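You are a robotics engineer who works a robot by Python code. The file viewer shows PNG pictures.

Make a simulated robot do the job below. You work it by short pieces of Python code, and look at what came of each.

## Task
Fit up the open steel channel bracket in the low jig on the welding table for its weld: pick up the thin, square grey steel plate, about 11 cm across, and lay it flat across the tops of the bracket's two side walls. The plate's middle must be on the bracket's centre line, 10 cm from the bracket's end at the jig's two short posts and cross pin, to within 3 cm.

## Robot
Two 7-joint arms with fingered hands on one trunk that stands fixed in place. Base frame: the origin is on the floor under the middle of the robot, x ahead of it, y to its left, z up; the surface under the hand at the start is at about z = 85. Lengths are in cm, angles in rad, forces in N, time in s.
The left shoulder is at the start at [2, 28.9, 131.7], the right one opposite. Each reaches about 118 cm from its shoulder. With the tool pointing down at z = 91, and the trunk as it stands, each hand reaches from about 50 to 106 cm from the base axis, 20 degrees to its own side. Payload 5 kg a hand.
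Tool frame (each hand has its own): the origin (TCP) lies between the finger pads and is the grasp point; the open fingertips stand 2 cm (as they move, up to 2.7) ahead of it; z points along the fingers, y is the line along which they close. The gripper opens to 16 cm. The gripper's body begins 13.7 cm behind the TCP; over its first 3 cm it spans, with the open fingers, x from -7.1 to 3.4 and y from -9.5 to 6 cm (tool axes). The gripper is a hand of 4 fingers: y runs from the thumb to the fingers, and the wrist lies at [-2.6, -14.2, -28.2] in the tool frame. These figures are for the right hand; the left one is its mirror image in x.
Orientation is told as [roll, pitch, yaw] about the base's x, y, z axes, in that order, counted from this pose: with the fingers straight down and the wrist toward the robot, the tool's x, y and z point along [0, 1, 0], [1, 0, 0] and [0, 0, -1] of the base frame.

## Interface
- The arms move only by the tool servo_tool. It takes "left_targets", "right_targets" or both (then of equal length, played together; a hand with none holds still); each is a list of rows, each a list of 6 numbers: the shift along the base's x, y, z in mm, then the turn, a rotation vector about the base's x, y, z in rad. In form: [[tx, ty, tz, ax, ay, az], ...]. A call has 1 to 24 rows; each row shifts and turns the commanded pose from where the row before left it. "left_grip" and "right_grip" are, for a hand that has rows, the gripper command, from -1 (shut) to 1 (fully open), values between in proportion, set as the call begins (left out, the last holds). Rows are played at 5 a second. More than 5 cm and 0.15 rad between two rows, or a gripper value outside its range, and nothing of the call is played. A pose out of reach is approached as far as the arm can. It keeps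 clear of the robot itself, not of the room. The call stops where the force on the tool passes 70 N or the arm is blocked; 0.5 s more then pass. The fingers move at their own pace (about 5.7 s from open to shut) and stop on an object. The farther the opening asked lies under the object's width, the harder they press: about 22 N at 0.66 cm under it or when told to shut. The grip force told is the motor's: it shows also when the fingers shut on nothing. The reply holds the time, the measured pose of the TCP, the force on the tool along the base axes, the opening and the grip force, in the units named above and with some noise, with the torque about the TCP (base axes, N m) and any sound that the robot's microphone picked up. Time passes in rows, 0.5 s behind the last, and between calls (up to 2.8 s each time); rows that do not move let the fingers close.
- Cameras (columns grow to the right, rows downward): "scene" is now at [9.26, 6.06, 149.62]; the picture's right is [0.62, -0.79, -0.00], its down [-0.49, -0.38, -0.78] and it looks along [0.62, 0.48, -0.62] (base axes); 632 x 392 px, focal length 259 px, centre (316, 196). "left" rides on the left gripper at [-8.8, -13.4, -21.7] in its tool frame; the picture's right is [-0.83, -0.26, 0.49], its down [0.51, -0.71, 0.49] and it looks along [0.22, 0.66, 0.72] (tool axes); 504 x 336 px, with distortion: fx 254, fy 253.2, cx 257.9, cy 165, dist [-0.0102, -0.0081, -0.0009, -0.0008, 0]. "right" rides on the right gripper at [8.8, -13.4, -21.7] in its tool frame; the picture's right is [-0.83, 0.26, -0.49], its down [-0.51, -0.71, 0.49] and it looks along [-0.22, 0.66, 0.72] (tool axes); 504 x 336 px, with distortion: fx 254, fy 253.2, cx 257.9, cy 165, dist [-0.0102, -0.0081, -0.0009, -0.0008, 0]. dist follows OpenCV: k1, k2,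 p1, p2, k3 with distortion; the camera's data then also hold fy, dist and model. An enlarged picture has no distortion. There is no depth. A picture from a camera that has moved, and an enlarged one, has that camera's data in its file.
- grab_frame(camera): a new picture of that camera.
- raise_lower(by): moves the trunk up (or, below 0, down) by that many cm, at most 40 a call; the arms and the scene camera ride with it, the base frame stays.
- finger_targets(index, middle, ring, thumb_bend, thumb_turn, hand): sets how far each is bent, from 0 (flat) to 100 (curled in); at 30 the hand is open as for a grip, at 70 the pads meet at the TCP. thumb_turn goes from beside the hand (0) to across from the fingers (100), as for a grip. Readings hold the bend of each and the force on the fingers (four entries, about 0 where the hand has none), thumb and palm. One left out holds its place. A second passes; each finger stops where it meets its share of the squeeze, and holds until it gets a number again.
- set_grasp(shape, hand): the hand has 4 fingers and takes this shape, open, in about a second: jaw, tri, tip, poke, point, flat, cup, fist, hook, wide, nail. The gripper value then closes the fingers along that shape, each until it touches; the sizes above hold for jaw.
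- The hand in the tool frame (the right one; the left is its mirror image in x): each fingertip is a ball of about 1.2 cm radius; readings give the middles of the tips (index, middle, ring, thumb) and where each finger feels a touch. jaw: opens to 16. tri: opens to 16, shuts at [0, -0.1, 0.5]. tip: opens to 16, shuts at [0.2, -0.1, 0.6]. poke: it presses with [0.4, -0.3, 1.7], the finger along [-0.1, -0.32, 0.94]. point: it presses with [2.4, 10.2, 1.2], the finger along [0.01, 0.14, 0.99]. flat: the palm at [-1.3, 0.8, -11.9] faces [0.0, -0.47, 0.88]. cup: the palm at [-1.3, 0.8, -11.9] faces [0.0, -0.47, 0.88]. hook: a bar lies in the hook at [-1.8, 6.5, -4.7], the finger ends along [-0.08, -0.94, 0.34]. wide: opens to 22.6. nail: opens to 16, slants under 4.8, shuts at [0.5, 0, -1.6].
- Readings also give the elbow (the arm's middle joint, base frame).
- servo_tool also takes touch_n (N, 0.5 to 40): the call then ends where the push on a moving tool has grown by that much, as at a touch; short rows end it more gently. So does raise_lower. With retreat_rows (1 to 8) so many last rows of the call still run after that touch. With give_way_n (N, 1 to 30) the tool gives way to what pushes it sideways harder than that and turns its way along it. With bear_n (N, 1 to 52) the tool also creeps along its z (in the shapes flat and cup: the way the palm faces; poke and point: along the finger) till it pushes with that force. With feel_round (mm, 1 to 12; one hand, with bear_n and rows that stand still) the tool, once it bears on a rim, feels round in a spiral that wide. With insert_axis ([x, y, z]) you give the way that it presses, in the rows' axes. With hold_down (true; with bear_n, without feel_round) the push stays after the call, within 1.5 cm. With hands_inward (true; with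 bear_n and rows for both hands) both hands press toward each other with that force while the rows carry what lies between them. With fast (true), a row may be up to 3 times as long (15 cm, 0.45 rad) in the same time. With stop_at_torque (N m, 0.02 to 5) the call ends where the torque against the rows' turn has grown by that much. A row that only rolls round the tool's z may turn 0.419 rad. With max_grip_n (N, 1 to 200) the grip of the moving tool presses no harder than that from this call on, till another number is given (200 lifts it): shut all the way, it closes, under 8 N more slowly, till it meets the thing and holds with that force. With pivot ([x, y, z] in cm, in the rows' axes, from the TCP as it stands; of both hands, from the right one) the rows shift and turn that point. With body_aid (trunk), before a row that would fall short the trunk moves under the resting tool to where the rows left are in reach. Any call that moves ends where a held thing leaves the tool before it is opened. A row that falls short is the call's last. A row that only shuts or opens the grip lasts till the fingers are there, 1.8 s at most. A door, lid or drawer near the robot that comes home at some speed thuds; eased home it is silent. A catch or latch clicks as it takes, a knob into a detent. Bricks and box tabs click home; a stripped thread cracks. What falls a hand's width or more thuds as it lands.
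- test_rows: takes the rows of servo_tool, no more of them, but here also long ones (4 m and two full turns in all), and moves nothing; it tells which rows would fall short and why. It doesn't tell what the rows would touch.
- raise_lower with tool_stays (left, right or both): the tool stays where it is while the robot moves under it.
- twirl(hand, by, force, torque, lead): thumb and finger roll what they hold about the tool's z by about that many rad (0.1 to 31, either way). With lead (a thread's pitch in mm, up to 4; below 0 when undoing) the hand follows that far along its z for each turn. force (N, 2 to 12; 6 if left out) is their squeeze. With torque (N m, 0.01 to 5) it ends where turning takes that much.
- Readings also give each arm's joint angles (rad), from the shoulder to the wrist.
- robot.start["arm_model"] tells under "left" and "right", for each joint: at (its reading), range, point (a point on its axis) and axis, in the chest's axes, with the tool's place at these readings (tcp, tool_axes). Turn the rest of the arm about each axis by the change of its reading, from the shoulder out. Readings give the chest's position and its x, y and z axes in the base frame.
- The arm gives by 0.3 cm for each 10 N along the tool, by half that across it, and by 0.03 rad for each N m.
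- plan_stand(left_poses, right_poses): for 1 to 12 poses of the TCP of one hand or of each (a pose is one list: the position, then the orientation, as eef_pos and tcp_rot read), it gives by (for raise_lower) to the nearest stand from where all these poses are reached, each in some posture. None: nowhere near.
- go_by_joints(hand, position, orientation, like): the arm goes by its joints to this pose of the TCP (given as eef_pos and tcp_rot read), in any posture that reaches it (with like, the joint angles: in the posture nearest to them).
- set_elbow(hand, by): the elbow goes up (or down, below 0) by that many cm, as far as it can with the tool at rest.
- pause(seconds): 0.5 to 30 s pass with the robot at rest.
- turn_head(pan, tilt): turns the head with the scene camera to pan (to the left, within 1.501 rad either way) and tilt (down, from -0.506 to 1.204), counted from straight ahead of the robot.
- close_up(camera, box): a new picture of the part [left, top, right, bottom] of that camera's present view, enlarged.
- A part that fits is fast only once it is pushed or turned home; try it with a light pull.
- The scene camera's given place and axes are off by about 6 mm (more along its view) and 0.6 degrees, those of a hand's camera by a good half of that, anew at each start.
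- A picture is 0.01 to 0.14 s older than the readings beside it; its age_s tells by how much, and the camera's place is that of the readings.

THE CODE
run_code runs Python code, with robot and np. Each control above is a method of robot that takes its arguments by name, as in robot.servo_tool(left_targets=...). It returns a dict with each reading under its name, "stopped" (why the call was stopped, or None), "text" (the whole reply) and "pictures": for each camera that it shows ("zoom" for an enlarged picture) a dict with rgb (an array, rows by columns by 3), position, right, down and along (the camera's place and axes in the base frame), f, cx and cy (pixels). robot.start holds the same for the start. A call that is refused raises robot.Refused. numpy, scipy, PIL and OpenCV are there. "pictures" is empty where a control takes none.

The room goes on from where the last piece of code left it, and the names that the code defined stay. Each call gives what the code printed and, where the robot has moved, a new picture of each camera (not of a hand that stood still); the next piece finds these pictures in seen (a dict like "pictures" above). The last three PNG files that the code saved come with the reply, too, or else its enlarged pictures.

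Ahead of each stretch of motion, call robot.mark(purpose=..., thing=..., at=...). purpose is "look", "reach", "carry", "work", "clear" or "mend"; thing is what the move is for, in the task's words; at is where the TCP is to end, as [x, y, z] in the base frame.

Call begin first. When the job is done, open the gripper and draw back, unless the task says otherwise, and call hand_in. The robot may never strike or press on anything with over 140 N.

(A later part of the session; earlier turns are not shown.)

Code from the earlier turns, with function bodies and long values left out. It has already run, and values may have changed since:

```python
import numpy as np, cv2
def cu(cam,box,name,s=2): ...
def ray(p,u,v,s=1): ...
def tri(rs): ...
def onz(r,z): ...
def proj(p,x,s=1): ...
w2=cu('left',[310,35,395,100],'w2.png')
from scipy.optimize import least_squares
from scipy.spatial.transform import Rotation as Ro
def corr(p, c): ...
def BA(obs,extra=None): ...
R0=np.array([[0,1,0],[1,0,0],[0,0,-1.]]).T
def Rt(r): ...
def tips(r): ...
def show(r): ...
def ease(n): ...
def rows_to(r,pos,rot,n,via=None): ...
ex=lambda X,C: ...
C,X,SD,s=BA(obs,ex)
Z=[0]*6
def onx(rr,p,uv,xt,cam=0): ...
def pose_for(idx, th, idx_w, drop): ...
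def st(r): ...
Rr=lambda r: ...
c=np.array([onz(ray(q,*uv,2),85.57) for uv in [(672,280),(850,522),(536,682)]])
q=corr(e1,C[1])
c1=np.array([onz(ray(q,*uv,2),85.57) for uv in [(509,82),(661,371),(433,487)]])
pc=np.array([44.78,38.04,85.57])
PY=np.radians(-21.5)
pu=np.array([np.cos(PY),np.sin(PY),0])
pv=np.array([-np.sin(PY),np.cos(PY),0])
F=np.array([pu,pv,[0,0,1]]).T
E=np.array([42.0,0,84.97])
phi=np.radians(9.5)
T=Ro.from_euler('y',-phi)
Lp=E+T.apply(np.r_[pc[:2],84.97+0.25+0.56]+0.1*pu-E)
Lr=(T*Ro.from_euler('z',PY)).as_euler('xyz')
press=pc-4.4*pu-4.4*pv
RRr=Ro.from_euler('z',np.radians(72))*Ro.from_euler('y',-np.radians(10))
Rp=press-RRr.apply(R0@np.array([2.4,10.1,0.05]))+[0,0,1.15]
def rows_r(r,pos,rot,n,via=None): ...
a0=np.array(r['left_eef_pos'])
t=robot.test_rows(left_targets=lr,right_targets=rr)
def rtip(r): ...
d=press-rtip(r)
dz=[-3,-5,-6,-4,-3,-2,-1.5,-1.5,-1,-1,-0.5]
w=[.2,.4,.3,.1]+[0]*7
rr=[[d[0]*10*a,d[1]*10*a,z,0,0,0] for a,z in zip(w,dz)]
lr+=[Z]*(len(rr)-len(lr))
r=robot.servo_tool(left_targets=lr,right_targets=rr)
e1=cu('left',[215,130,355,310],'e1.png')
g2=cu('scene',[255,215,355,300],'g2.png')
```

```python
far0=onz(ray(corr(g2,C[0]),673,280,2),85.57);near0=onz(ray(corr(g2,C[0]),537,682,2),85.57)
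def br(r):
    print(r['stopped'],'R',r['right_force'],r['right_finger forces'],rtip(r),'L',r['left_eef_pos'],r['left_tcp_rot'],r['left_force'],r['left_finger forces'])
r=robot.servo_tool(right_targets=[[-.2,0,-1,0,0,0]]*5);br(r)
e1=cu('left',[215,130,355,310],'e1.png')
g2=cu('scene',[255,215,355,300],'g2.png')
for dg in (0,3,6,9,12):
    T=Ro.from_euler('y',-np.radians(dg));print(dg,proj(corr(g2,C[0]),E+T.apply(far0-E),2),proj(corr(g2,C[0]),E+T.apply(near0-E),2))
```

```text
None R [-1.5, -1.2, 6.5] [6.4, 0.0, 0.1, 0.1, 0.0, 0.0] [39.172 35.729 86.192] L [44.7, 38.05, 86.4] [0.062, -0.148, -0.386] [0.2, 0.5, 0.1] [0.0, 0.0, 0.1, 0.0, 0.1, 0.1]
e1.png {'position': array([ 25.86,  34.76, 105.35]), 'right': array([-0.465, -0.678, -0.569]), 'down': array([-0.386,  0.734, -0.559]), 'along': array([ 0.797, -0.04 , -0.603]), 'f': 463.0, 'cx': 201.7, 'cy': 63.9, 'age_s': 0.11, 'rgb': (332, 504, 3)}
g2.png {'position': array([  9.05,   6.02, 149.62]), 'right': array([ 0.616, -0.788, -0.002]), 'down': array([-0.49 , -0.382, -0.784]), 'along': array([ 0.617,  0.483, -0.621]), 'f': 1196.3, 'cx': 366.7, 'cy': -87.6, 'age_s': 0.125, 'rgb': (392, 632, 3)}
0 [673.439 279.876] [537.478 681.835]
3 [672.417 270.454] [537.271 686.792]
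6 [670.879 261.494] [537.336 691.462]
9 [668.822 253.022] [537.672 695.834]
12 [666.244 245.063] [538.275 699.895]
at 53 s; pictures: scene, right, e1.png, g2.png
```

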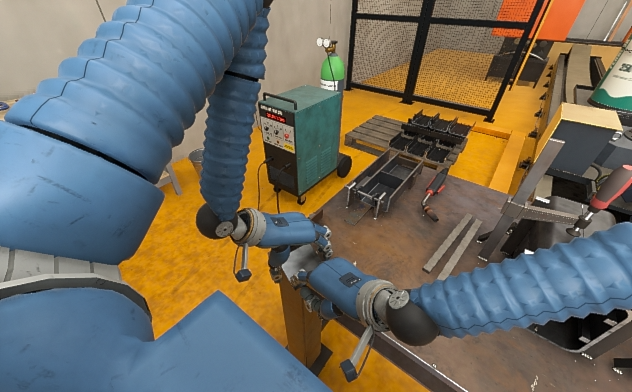

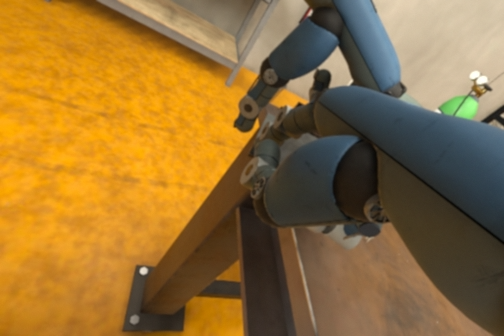

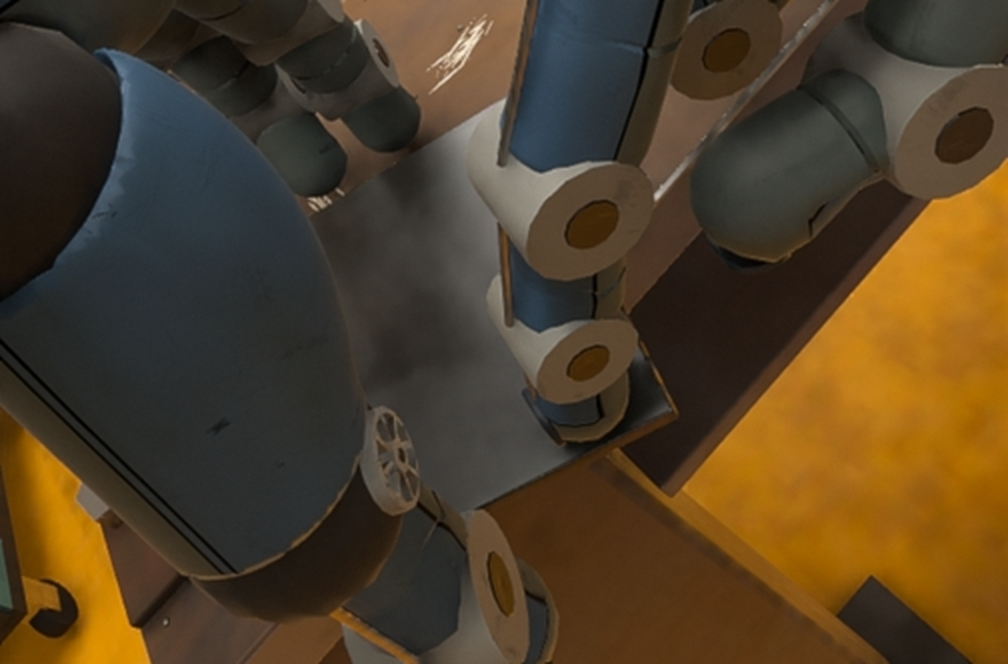

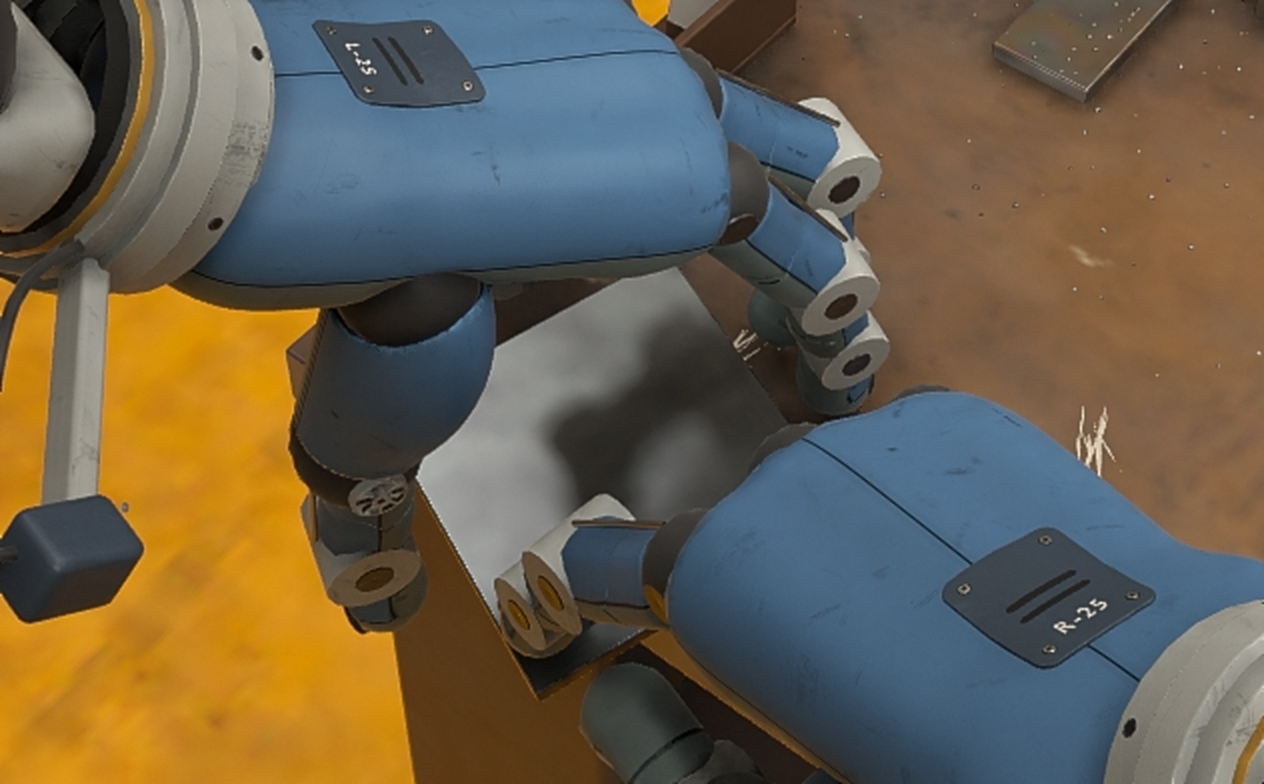

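```python
T=Ro.from_euler('y',-np.radians(9.3))
inpl=lambda x:(T.inv().apply(x-E)+E-np.r_[pc[:2],84.97])@F
print(inpl(tips(r)))
robot.mark(purpose='reach',thing='thin square grey steel plate',at=[44.7,38.0,86.3])
r=robot.servo_tool(left_targets=[[0,0,-1,0,0,0]]+[Z]*8,left_grip=-1);print(r['text'])
print(inpl(tips(r)))
e1=cu('left',[215,130,355,310],'e1.png')
g2=cu('scene',[255,215,355,300],'g2.png')
e3=cu('right',[200,80,340,220],'e3.png')
```

```text
[[ 7.763 -1.436  0.324]
 [ 7.812  1.504  0.357]
 [-0.986  4.499  9.633]
 [-7.807  0.082  0.475]]
clock: 55.6
left_eef_pos: [44.72, 37.97, 86.22]
left_tcp_rot: [0.059, -0.151, -0.385]
left_force: [-1.2, 0.6, 0.5]
left_mean force: [-0.25, 0.21, -0.04]
left_torque: [-0.02, -0.03, 0.02]
left_grip_width: 10.4
left_finger_force: 22.1
left_shape: tri
left_bend: [44.0, 44.0, 100.0, 44.0, 99.0]
left_finger forces: [11.7, 9.8, 0.1, 0.0, 23.3, 0.0]
left_fingertips: [[-1.46, 6.52, 0.66], [1.44, 6.54, 0.63], [4.48, -0.87, -10.1], [-0.05, -6.6, 0.49]]
left_touch: [[-1.49, 5.57, 0.42], [1.48, 5.63, 0.33], -, [-0.02, -5.47, 0.37]]
left_joint angles: [2.138, 0.278, -0.405, 2.449, -0.742, 1.169, -0.18]
left_elbow: [39.6, 42.63, 151.82]
right_eef_pos: [38.4, 25.67, 84.03]
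right_tcp_rot: [0.007, -0.196, 1.26]
right_force: [-0.9, -1.4, 6.4]
right_mean force: [-1.13, -0.85, 6.18]
right_torque: [0.58, -0.08, 0.01]
right_grip_width: 0.0
right_finger_force: 0.0
right_shape: point
right_bend: [28.0, 100.0, 100.0, 100.0, 87.0]
right_finger forces: [5.9, 0.0, 0.0, 0.1, 0.1, 0.0]
right_fingertips: [[2.43, 9.96, 0.05], [-1.76, -1.13, -8.99], [-4.45, -1.42, -9.76], [2.96, 4.76, -4.21]]
right_touch: [[2.2, 9.93, 0.99], -, -, -]
right_joint angles: [1.751, -0.094, 0.855, 1.991, 0.112, 0.595, -1.265]
right_elbow: [45.98, -22.26, 137.14]
left joints allow a turn about the tool's z of: [3.316, -0.349]
trunk travel left (down, up): [-31.9, 37.1]
chest position: [0.71, 0.43, 131.59]
chest axes: [[1.0, 0.0, -0.0059], [0.0, 1.0, -0.0028], [0.0059, 0.0028, 1.0]]
head pan, tilt: [0.663, 0.663]
[[ 6.637 -1.521  0.139]
 [ 6.672  1.379  0.164]
 [-0.726  4.476 10.886]
 [-6.475 -0.043  0.302]]
e1.png {'position': array([ 25.74,  34.77, 105.05]), 'right': array([-0.464, -0.679, -0.568]), 'down': array([-0.387,  0.733, -0.559]), 'along': array([ 0.796, -0.04 , -0.604]), 'f': 463.0, 'cx': 201.7, 'cy': 63.9, 'age_s': 0.135, 'rgb': (332, 504, 3)}
g2.png {'position': array([  9.05,   6.03, 149.62]), 'right': array([ 0.616, -0.788, -0.001]), 'down': array([-0.49 , -0.382, -0.784]), 'along': array([ 0.617,  0.483, -0.621]), 'f': 1196.3, 'cx': 366.7, 'cy': -87.6, 'age_s': 0.118, 'rgb': (392, 632, 3)}
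e3.png {'position': array([ 24.76,  11.86, 102.73]), 'right': array([ 0.847, -0.104,  0.522]), 'down': array([ 0.294, -0.725, -0.622]), 'along': array([ 0.443,  0.68 , -0.584]), 'f': 598.4, 'cx': 223.2, 'cy': 201.3, 'age_s': 0.114, 'rgb': (332, 504, 3)}
at 56 s; pictures: scene, right, left, e1.png, g2.png, e3.png
```

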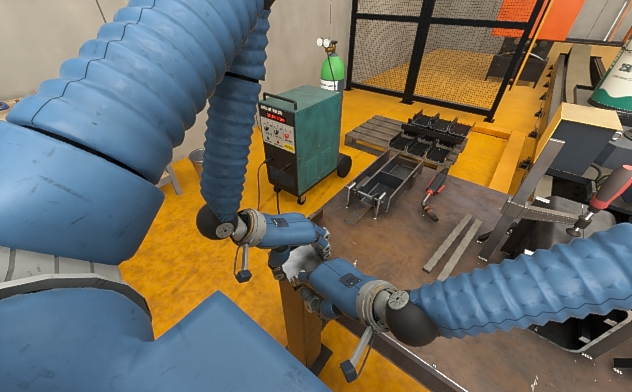

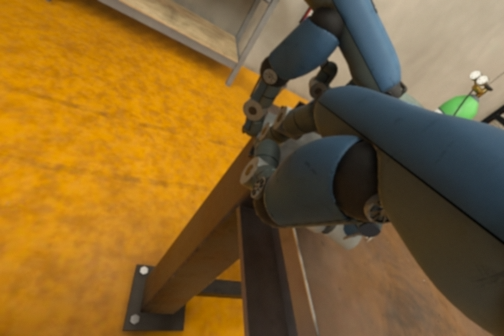

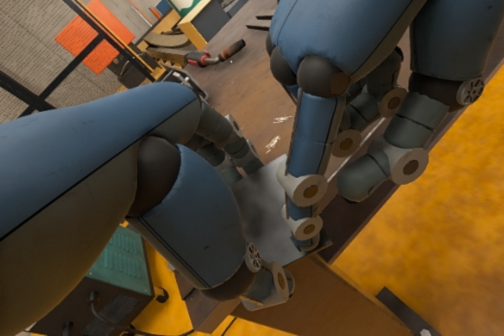

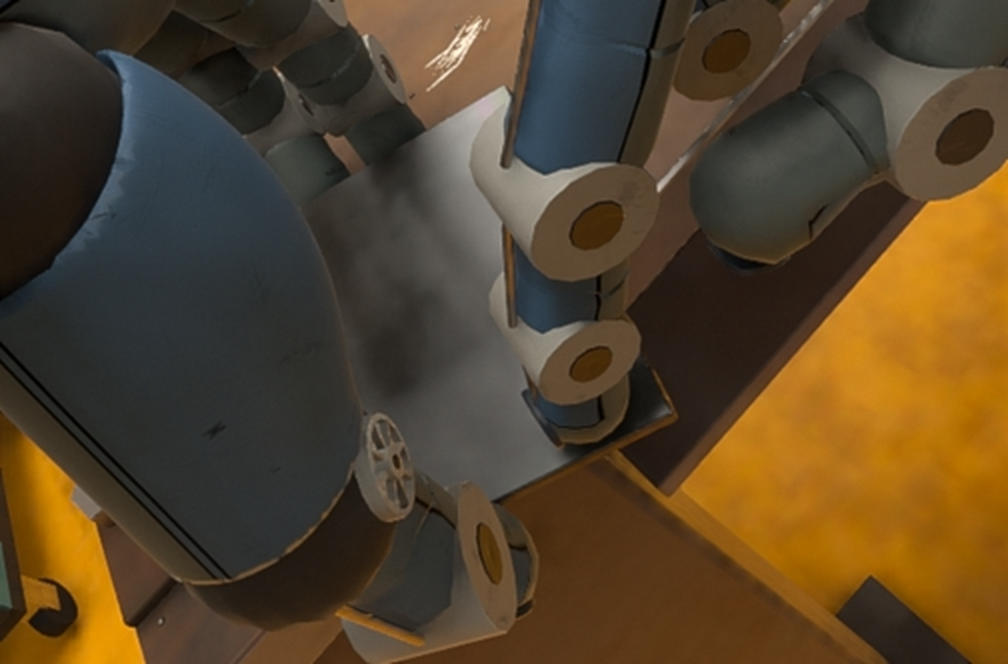

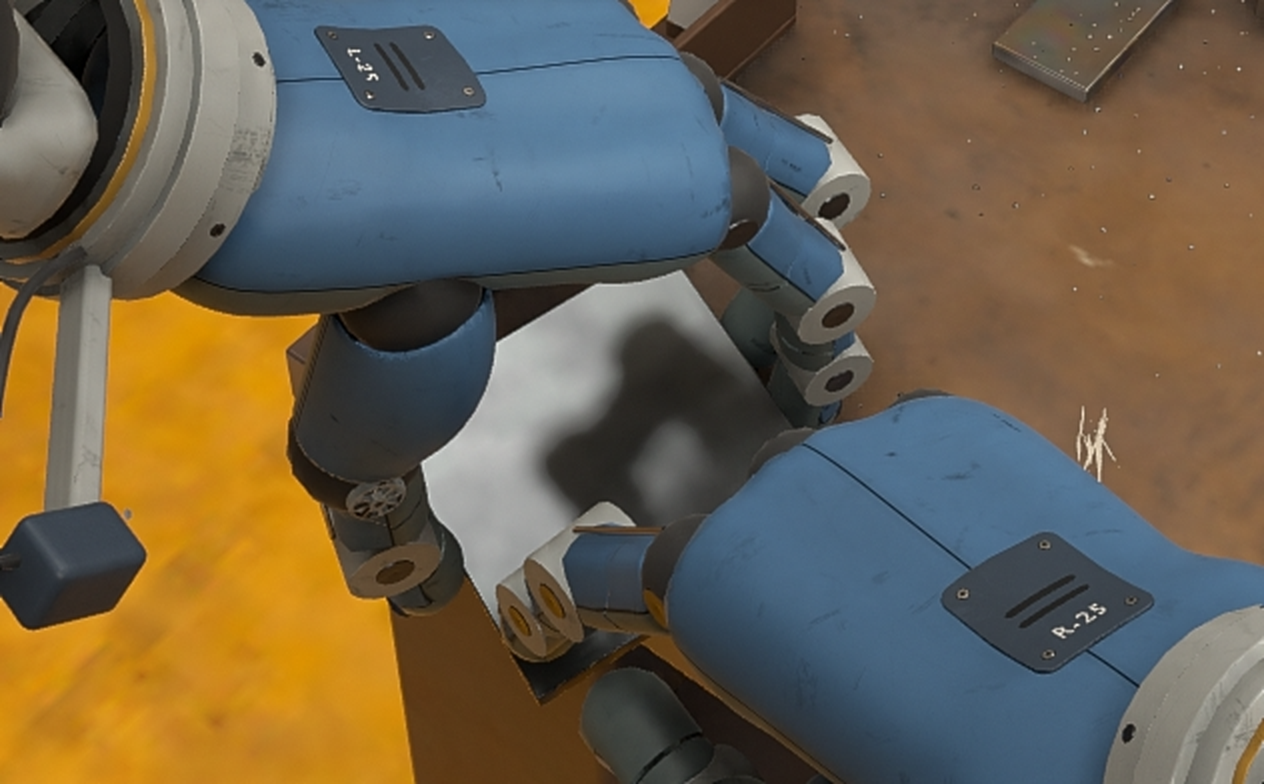

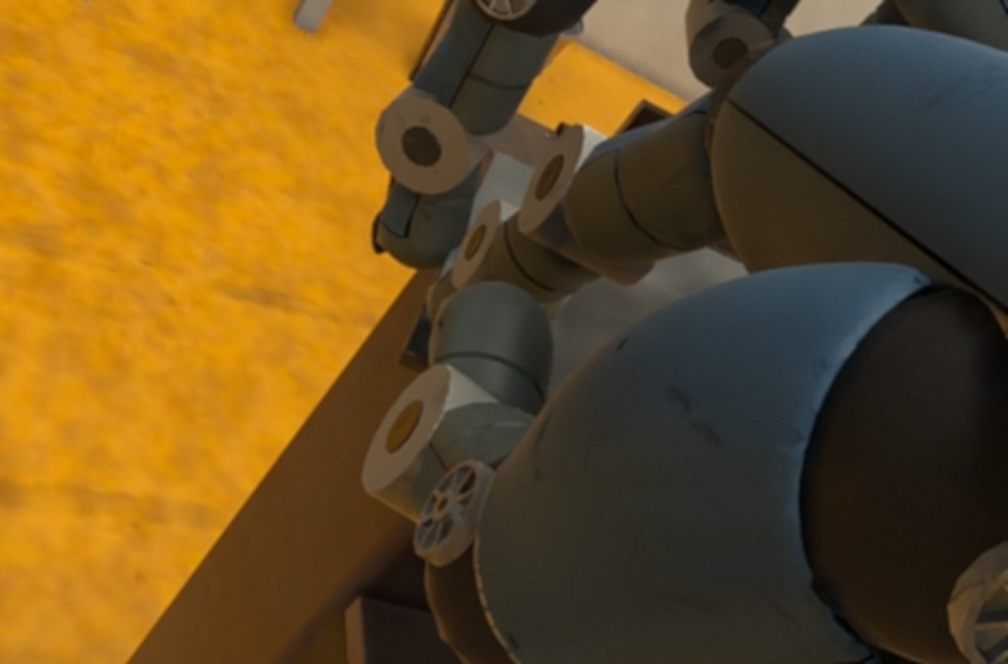

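```python
a=np.array(r['right_eef_pos'])
robot.mark(purpose='clear',thing='thin square grey steel plate',at=[40,2,98])
rr=rows_r(r,[40,2,98],r['right_tcp_rot'],11,via=[a+[0,-1,7]])
t=robot.test_rows(right_targets=rr);print(t['text'])
r=robot.servo_tool(right_targets=rr);br(r)
robot.mark(purpose='carry',thing='thin square grey steel plate',at=[91.2,34.3,93.3])
a=np.array(r['left_eef_pos'])
r=robot.servo_tool(left_targets=rows_to(r,a+[4,-.3,4],[0.03,-0.08,-0.35],7,via=[a+[0,0,2.5]]));show(r)
e1=cu('left',[225,135,355,285],'e1.png')
g2=cu('scene',[270,205,360,285],'g2.png')
```

```text
every row is in reach
right fingertips at the last pose, as now bent (base frame): [[40.7, 12.0, 99.5], [40.8, -1.1, 106.4], [43.3, -2.5, 107.1], [38.4, 6.6, 102.7]]
None R [-0.5, 0.7, 0.1] [0.0, 0.1, 0.0, 0.0, 0.1, 0.0] [40.737 11.904 99.169] L [44.7, 37.95, 86.2] [0.06, -0.144, -0.387] [-1.8, -0.5, 0.4] [11.6, 10.4, 0.0, 0.0, 23.1, 0.0]
stopped None
clock: 61.1
left_eef_pos: [48.71, 37.66, 90.35]
left_tcp_rot: [0.033, -0.086, -0.347]
left_force: [0.1, 0.1, -6.5]
left_torque: [0.05, -0.02, 0.02]
left_grip_width: 10.4
left_finger_force: 22.7
left_shape: tri
left_bend: [44.0, 44.0, 100.0, 44.0, 99.0]
left_finger forces: [11.8, 10.3, 0.1, 0.1, 22.7, 0.0]
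left_fingertips: [[-1.46, 6.52, 0.66], [1.44, 6.54, 0.63], [4.5, -0.67, -10.2], [-0.05, -6.6, 0.49]]
left_touch: [[-1.4, 5.63, 0.42], [1.43, 5.63, 0.4], -, [0.02, -5.5, 0.37]]
left_joint angles: [2.3, 0.201, -0.389, 2.405, -0.761, 0.927, 0.007]
left_elbow: [36.32, 38.94, 158.42]
left joints allow a turn about the tool's z of: [3.316, -6.283]
tips base [[54.39, 34.08, 90.2], [55.38, 36.8, 90.33], [48.66, 42.1, 100.6], [42.55, 39.85, 89.29]]
e1.png {'position': array([ 31.36,  33.82, 110.52]), 'right': array([-0.479, -0.696, -0.534]), 'down': array([-0.449,  0.718, -0.533]), 'along': array([ 0.754, -0.016, -0.656]), 'f': 556.7, 'cx': 180.8, 'cy': 65.8, 'age_s': 0.106, 'rgb': (332, 504, 3)}
g2.png {'position': array([  9.12,   5.8 , 149.74]), 'right': array([ 0.616, -0.788, -0.003]), 'down': array([-0.49 , -0.381, -0.784]), 'along': array([ 0.617,  0.484, -0.621]), 'f': 1271.1, 'cx': 320.9, 'cy': -44.1, 'age_s': 0.122, 'rgb': (392, 632, 3)}
at 61 s; pictures: scene, right, left, e1.png, g2.png
```

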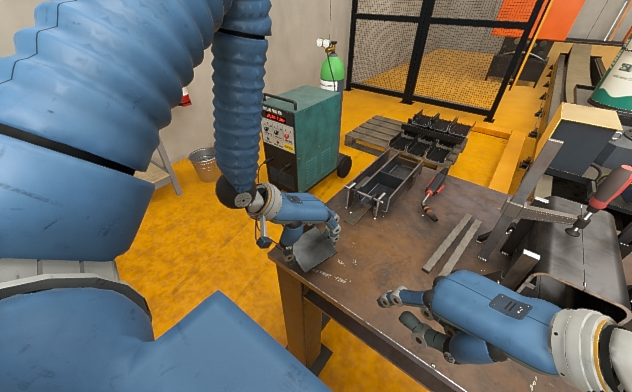

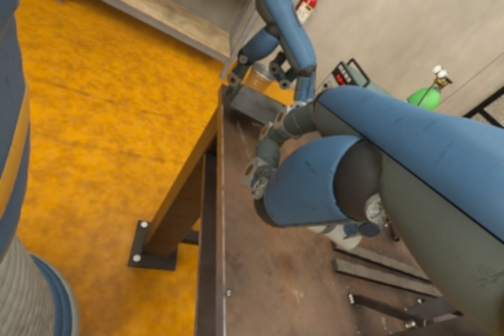

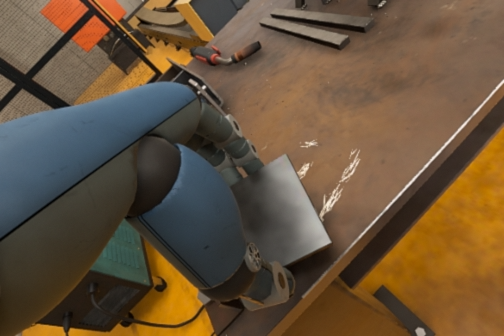

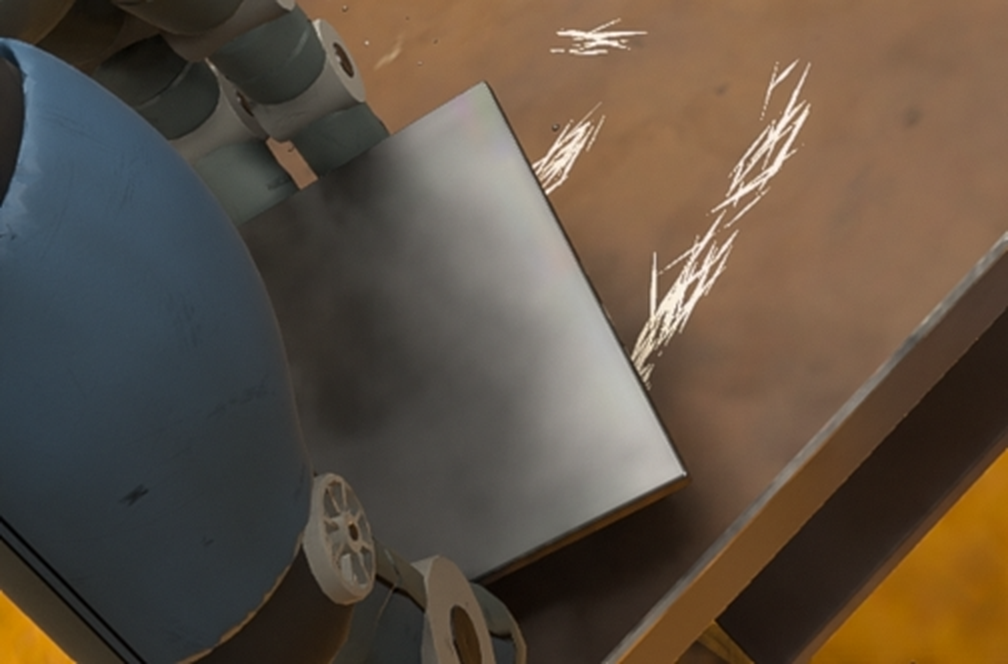

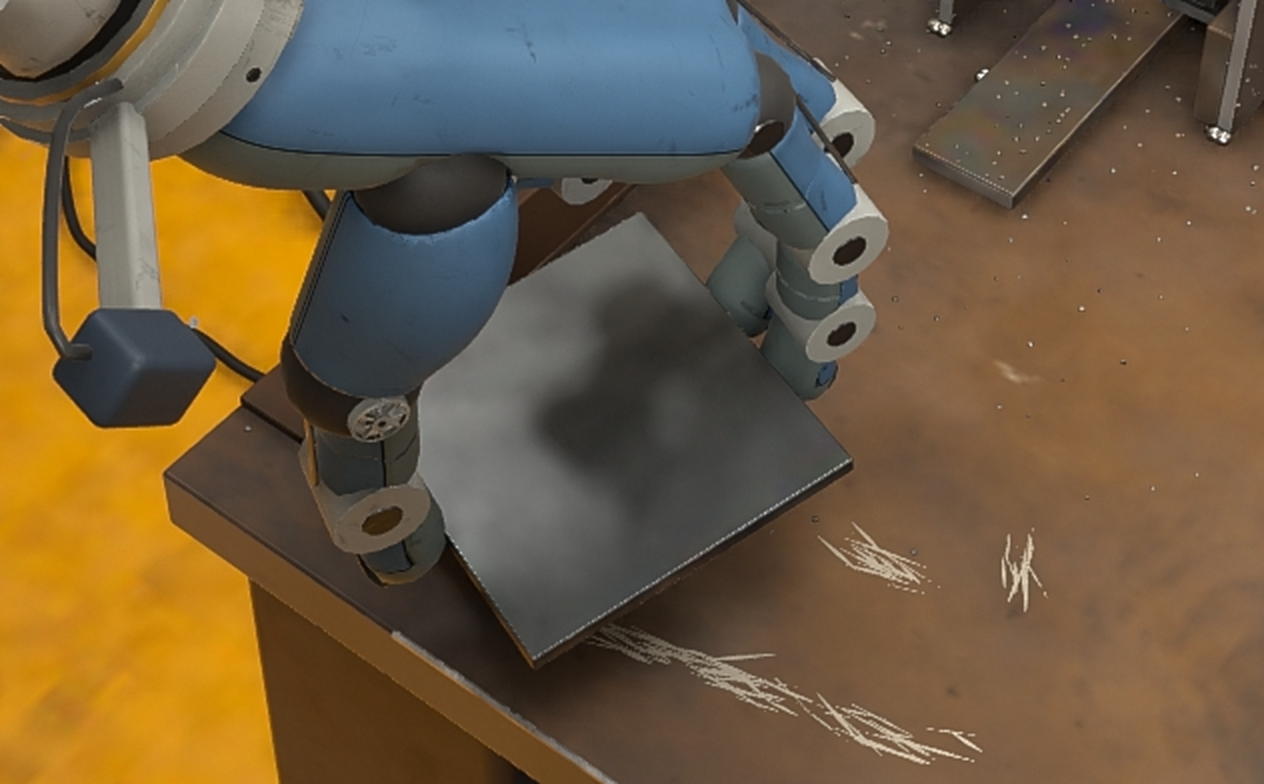

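```python
HX,HY=5.685,5.5
CN={'right':[-HX,HY,0],'near':[-HX,-HY,0],'far':[HX,HY,0],'left':[HX,-HY,0]}
def fitplate(r,ob):
    def W(x,k): return np.array(r['left_eef_pos'])+Rt(r)@(x[:3]+Ro.from_rotvec(x[3:]).apply(CN[k]))
    def f(x):
        o=[]
        for k,ci,p,uv,sg in ob:o+=list((proj(corr(p,C[ci]),W(x,k),2)-uv)/sg)
        return np.r_[o,(x[2]+0.2)/.15,x[3:]/.03]
    s=least_squares(f,np.zeros(6));return s.x,s.fun
xp,res=fitplate(r,[('right',1,e1,(485,81),2),('near',1,e1,(689,474),2),('right',0,g2,(853,460),3),('near',0,g2,(535,659),3),('far',0,g2,(640,211),3)]);print(xp,res)
cen0=(X['Rnear']+X['Lnear'])/2;cen1=(X['Rfar']+X['Lfar'])/2;ax=(cen1-cen0)/np.linalg.norm(cen1-cen0)
tgt=cen0+10*ax;print(cen0,cen1,tgt,np.degrees(np.arctan2(ax[1],ax[0])))
Rw=Ro.from_euler('z',np.arctan2(ax[1],ax[0])).as_matrix()@R0@Ro.from_rotvec(xp[3:]).inv().as_matrix()
rot=Ro.from_matrix(Rw@R0.T).as_euler('xyz');pos=tgt+[0,0,0.6]-Rw@xp[:3];print(pos,rot)
a=np.array(r['left_eef_pos'])
rows=rows_to(r,pos+[0,0,3.0],rot,22,via=[a+[9,-1,12],pos+[0,0,14]])
Pp=a+np.cumsum(np.array(rows)[:,:3],0)/10;print(Pp.round(1).tolist(),np.linalg.norm(np.array(rows)[:,:3],axis=1).max())
t=robot.test_rows(left_targets=rows);print(t['text'])
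if 'every row' in t['text'] and np.abs(rot).max()<0.06:
    robot.mark(purpose='carry',thing='thin square grey steel plate',at=pos.tolist())
    r=robot.servo_tool(left_targets=rows);show(r)
    e1=cu('left',[200,90,390,320],'e1.png')
    g2=cu('scene',[335,135,440,225],'g2.png')
```

```text
[-0.008 -0.247 -0.098 -0.037  0.026 -0.012] [ 0.292 -0.056 -0.251 -0.743 -0.269 -0.05  -1.314  0.284 -0.144  0.06
  0.683 -1.241  0.873 -0.391]
[81.151 34.314 92.868] [113.729  34.504  92.866] [91.15  34.372 92.868] 0.3329215656963953
[91.393 34.376 93.361] [-0.026  0.037 -0.006]
[[48.9, 37.6, 90.6], [49.4, 37.6, 91.2], [50.3, 37.5, 92.1], [51.6, 37.4, 93.3], [53.4, 37.2, 94.7], [55.8, 37.0, 96.2], [58.6, 36.8, 97.6], [61.9, 36.5, 99.0], [65.6, 36.2, 100.3], [69.5, 35.9, 101.3], [73.4, 35.6, 102.0], [77.2, 35.4, 102.4], [80.8, 35.1, 102.4], [83.9, 34.9, 102.2], [86.4, 34.7, 101.6], [88.4, 34.6, 100.8], [89.8, 34.5, 99.9], [90.7, 34.4, 98.9], [91.1, 34.4, 97.9], [91.3, 34.4, 97.1], [91.4, 34.4, 96.6], [91.4, 34.4, 96.4]] 40.256154074069315
every row is in reach
left fingertips at the last pose, as now bent (base frame): [[97.9, 32.8, 95.5], [97.9, 35.8, 95.4], [91.1, 39.1, 106.4], [84.9, 34.4, 96.0]]
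stopped None
clock: 66.4
left_eef_pos: [91.53, 34.48, 96.18]
left_tcp_rot: [-0.023, 0.036, -0.006]
left_force: [0.2, -0.8, -5.2]
left_torque: [-0.06, 0.0, 0.01]
left_grip_width: 10.4
left_finger_force: 22.1
left_shape: tri
left_bend: [44.0, 44.0, 100.0, 44.0, 99.0]
left_finger forces: [12.2, 9.8, 0.0, 0.0, 21.9, 0.0]
left_fingertips: [[-1.46, 6.52, 0.66], [1.62, 6.41, 0.64], [4.5, -0.67, -10.2], [-0.05, -6.6, 0.49]]
left_touch: [[-1.52, 5.63, 0.42], [1.56, 5.63, 0.32], -, [-0.01, -5.47, 0.36]]
left_joint angles: [2.005, 0.346, 0.36, 1.152, -0.855, -0.367, 0.426]
left_elbow: [42.04, 43.09, 146.93]
left joints allow a turn about the tool's z of: [0.873, -1.396]
tips base [[98.01, 32.97, 95.32], [97.92, 36.05, 95.27], [91.25, 39.22, 106.29], [84.92, 34.46, 95.93]]
e1.png {'position': array([ 78.81,  26.24, 118.54]), 'right': array([-0.281, -0.844, -0.458]), 'down': array([-0.724,  0.499, -0.476]), 'along': array([ 0.63 ,  0.198, -0.751]), 'f': 361.5, 'cx': 198.1, 'cy': 107.4, 'age_s': 0.126, 'rgb': (332, 504, 3)}
g2.png {'position': array([  9.47,   5.8 , 149.65]), 'right': array([ 0.616, -0.788, -0.004]), 'down': array([-0.492, -0.381, -0.783]), 'along': array([ 0.615,  0.484, -0.622]), 'f': 1129.9, 'cx': 4.6, 'cy': 265.7, 'age_s': 0.109, 'rgb': (392, 632, 3)}
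at 66 s; pictures: scene, left, e1.png, g2.png
```

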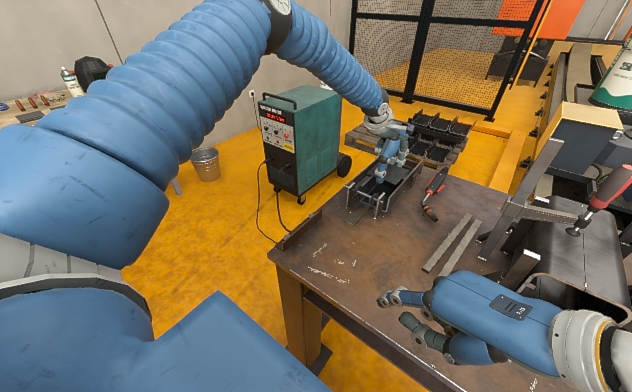

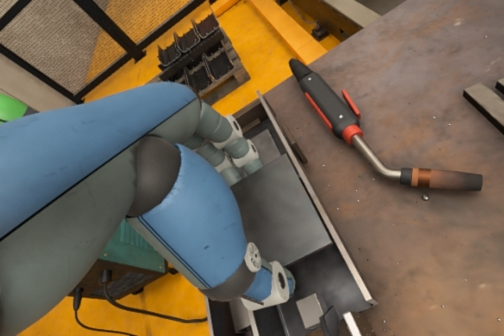

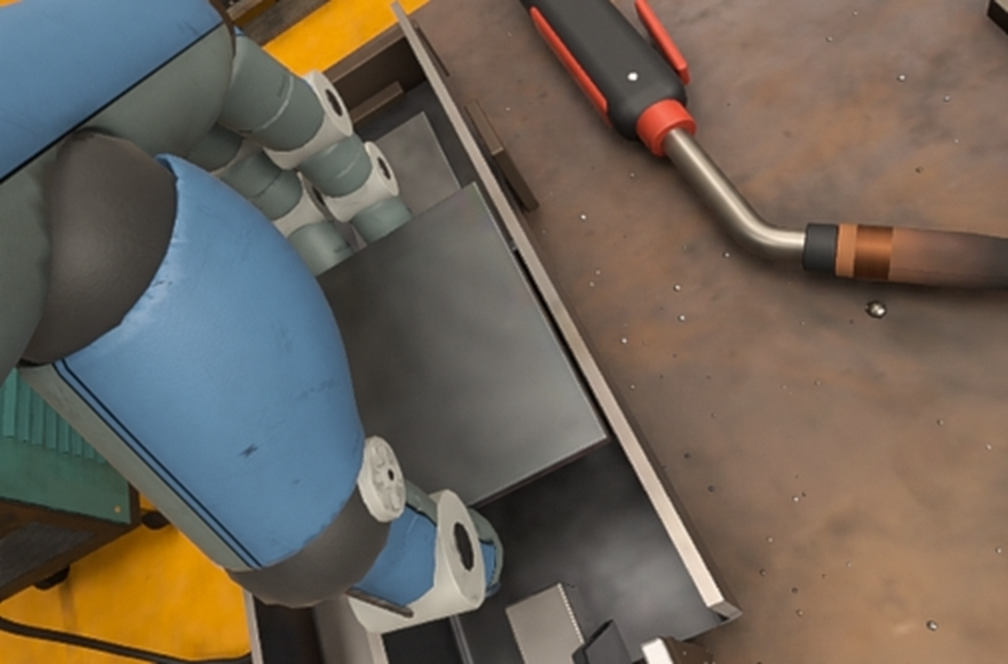

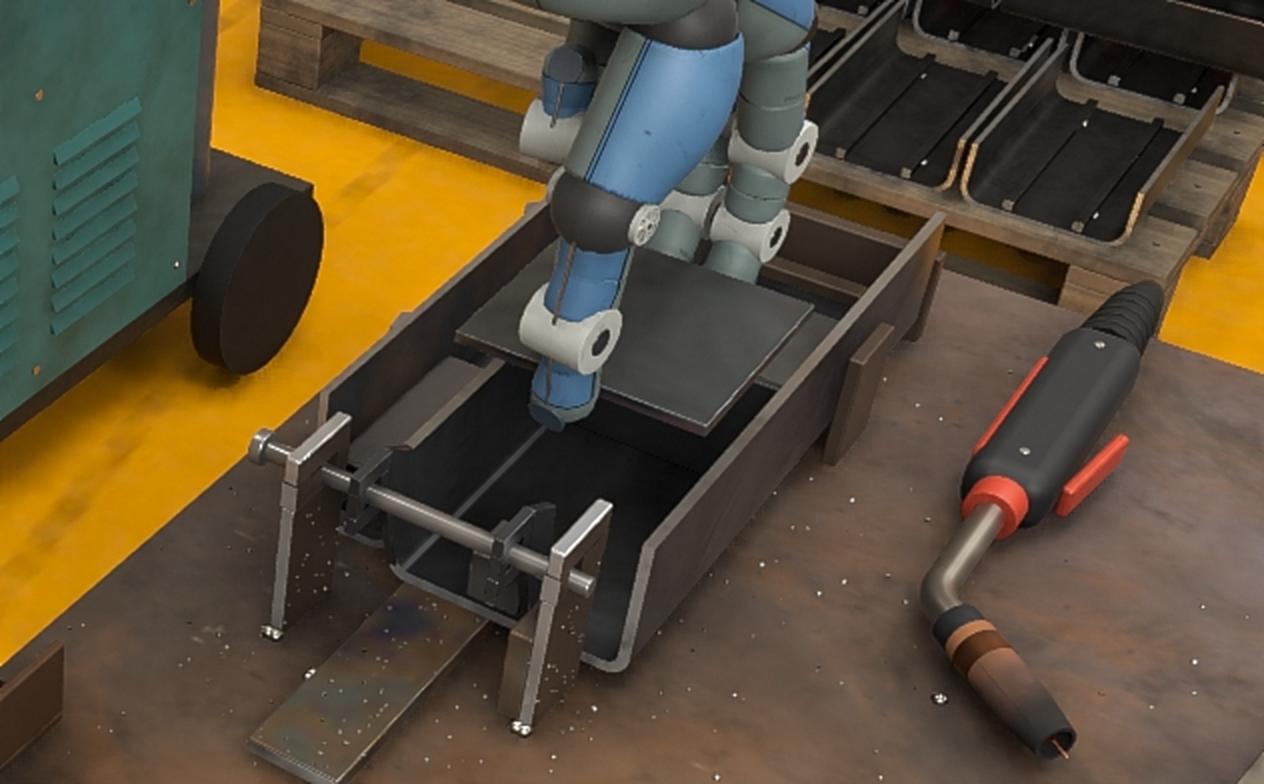

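```python
f1=cu('left',[235,140,395,320],'f1.png')
f2=cu('scene',[358,155,425,210],'f2.png')
```

```text
f1.png {'position': array([ 78.81,  26.24, 118.54]), 'right': array([-0.281, -0.844, -0.458]), 'down': array([-0.724,  0.499, -0.476]), 'along': array([ 0.63 ,  0.198, -0.751]), 'f': 460.9, 'cx': 146.7, 'cy': 45.6, 'age_s': 0.126, 'rgb': (332, 504, 3)}
f2.png {'position': array([  9.47,   5.8 , 149.65]), 'right': array([ 0.616, -0.788, -0.004]), 'down': array([-0.492, -0.381, -0.783]), 'along': array([ 0.615,  0.484, -0.622]), 'f': 1848.9, 'cx': -222.1, 'cy': 292.2, 'age_s': 0.109, 'rgb': (392, 632, 3)}
at 66 s; pictures: f1.png, f2.png
```

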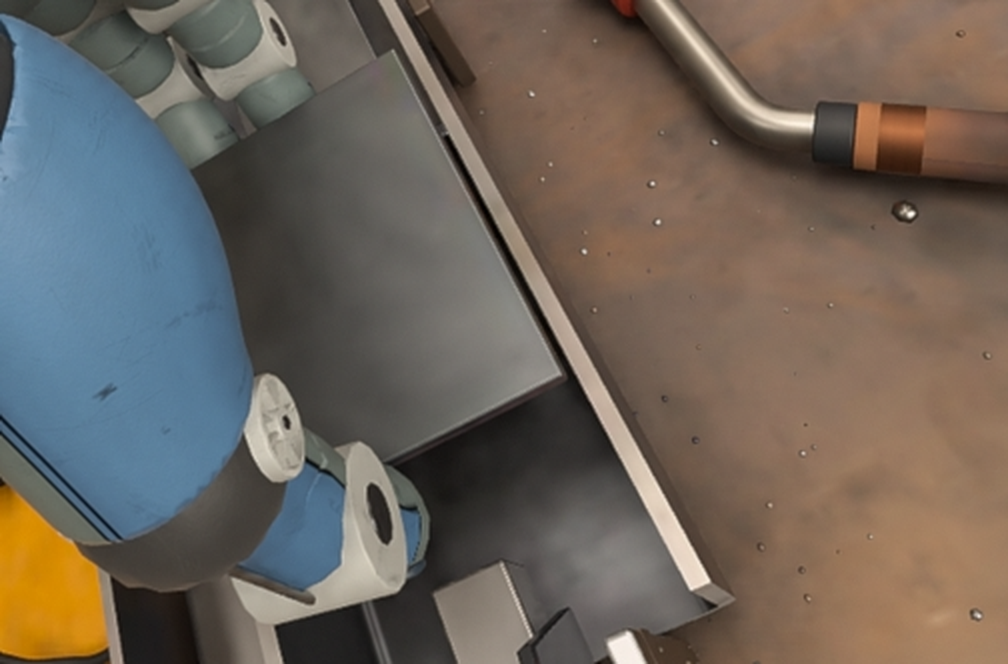

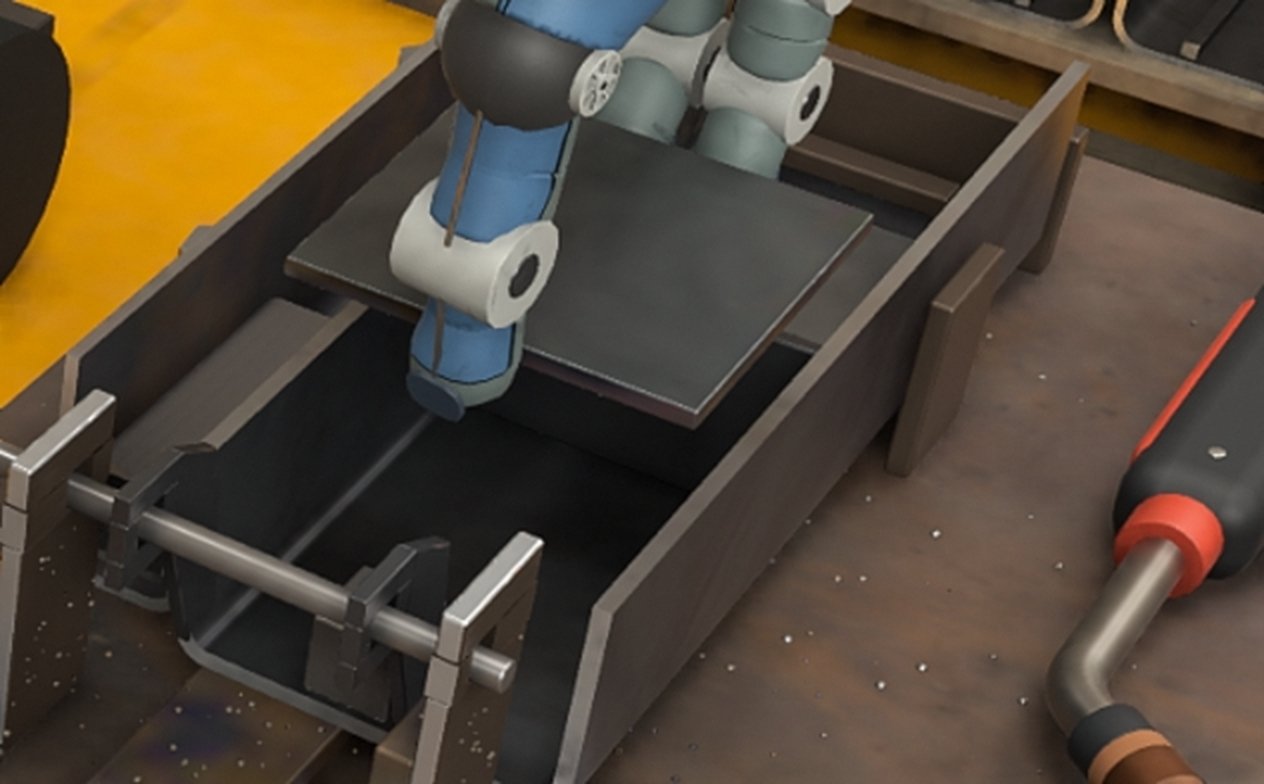

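```python
ay=np.cross([0,0,1],ax);BF=np.array([ax,ay,[0,0,1]]).T
def Bw(x,y,z=0): return cen0+BF@np.array([x,y,z])
WO,WI=5.735,5.275
def linres(p,A,B_,uv):
    a=proj(p,A,2);b=proj(p,B_,2);n=(b-a)/np.linalg.norm(b-a);d=np.array(uv)-a;return n[0]*d[1]-n[1]*d[0]
def localfit(wp,wl,pp_,pl):
    def W(x,k): return cen0+BF@(x[12:15]+Ro.from_rotvec(x[15:18]).apply(R0@CN[k]))
    def f(x):
        cc=[C[0]+x[:6],C[1]+x[6:12]];o=list(x[:12]/np.array(([.15]*3+[.003]*3)*2))
        for P_,ci,p,uv in wp:o+=list((proj(corr(p,cc[ci]),P_,2)-uv)/1.5)
        for y,ci,p,uv in wl:o.append(linres(corr(p,cc[ci]),Bw(0,y),Bw(30,y),uv)/1.5)
        for k,ci,p,uv in pp_:o+=list((proj(corr(p,cc[ci]),W(x,k),2)-uv)/1.5)
        for k,k2,ci,p,uv in pl:o.append(linres(corr(p,cc[ci]),W(x,k),W(x,k2),uv)/1.5)
        return np.array(o)
    x0=np.zeros(18);x0[12]=10
    s=least_squares(f,x0);sd=np.sqrt(np.diag(np.linalg.inv(s.jac.T@s.jac)))
    print('cost',s.cost,'cams',s.x[:12]);print('plate top centre in bracket frame',s.x[12:15],sd[12:15],'rot',s.x[15:],sd[15:]);return s.x[12:]
xf=localfit([(Bw(0,-WO),1,f1,(713,582)),(Bw(0,-WI),1,f1,(692,591)),(X['ball'],1,f1,(905,211)),(X['Rfar'],1,e1,(396,2)),(Bw(0,-WO),0,f2,(613,612)),(Bw(0,-WI),0,f2,(596,605)),(X['Rfar'],0,f2,(1082,63)),(X['ball'],0,g2,(939,698))],
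[(-WO,1,f1,(393,0)),(-WI,1,f1,(379,0)),(WI,1,f1,(283,663)),(WO,1,f1,(265,663)),(WI,0,f2,(218,448)),(WI,0,f2,(368,306)),(WO,0,f2,(203,440)),(WO,0,f2,(352,300))],
[('right',1,f1,(393,49)),('near',1,f1,(565,373)),('right',0,f2,(873,215)),('near',0,f2,(696,414)),('left',0,f2,(287,257))],
[('near','left',1,f1,(386,462)),('right','far',1,f1,(192,170))])
print('by the arm',BF.T@(np.array(r['left_eef_pos'])+Rt(r)@xp[:3]-cen0))
print('block',tri([ray(corr(w2,C[1]),598,422,2),ray(corr(f1,C[1]),502,560,2)]))
```

```text
cost 14.334443207092392 cams [ 0.096 -0.1   -0.069 -0.    -0.001  0.001 -0.256  0.094  0.35  -0.001
  0.001  0.002]
plate top centre in bracket frame [10.144  0.478  3.152] [0.046 0.026 0.05 ] rot [ 0.006 -0.017  0.002] [0.006 0.005 0.004]
by the arm [10.137  0.102  3.418]
block (array([84.017, 33.782, 88.67 ]), [0.16, 0.16])
at 66 s; pictures: none, as the robot has not moved
```

```python
d=BF@np.array([-0.1,-0.46,-2.1]);rv=np.array([-0.004,0.013,0])
r=robot.servo_tool(left_targets=[[*(d*10*a),*(rv*a)] for a in np.diff(ease(6))]);show(r)
f1=cu('left',[235,140,395,320],'f1.png')
f2=cu('scene',[358,155,425,210],'f2.png')
```

```text
stopped None
clock: 68.0
left_eef_pos: [91.35, 33.83, 94.1]
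left_tcp_rot: [-0.028, 0.046, -0.008]
left_force: [0.7, -0.9, -5.5]
left_torque: [0.02, -0.01, -0.03]
left_grip_width: 10.41
left_finger_force: 22.1
left_shape: tri
left_bend: [44.0, 44.0, 100.0, 44.0, 99.0]
left_finger forces: [12.3, 9.2, 0.0, 0.0, 21.2, 0.1]
left_fingertips: [[-1.46, 6.52, 0.66], [1.63, 6.48, 0.77], [4.5, -0.67, -10.2], [-0.05, -6.6, 0.49]]
left_touch: [[-1.47, 5.65, 0.3], [1.62, 5.61, 0.52], -, [0.03, -5.51, 0.39]]
left_joint angles: [1.97, 0.337, 0.363, 1.133, -0.845, -0.356, 0.424]
left_elbow: [42.73, 42.38, 145.13]
left joints allow a turn about the tool's z of: [0.873, -1.222]
tips base [[97.82, 32.3, 93.18], [97.8, 35.39, 92.99], [91.18, 38.62, 104.19], [84.73, 33.82, 93.92]]
f1.png {'position': array([ 78.92,  25.58, 116.58]), 'right': array([-0.284, -0.847, -0.449]), 'down': array([-0.728,  0.496, -0.474]), 'along': array([ 0.624,  0.192, -0.757]), 'f': 460.9, 'cx': 146.7, 'cy': 45.6, 'age_s': 0.132, 'rgb': (332, 504, 3)}
f2.png {'position': array([  9.48,   5.79, 149.65]), 'right': array([ 0.616, -0.788, -0.004]), 'down': array([-0.492, -0.381, -0.783]), 'along': array([ 0.615,  0.484, -0.622]), 'f': 1848.9, 'cx': -222.1, 'cy': 292.2, 'age_s': 0.115, 'rgb': (392, 632, 3)}
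at 68 s; pictures: scene, left, f1.png, f2.png
```

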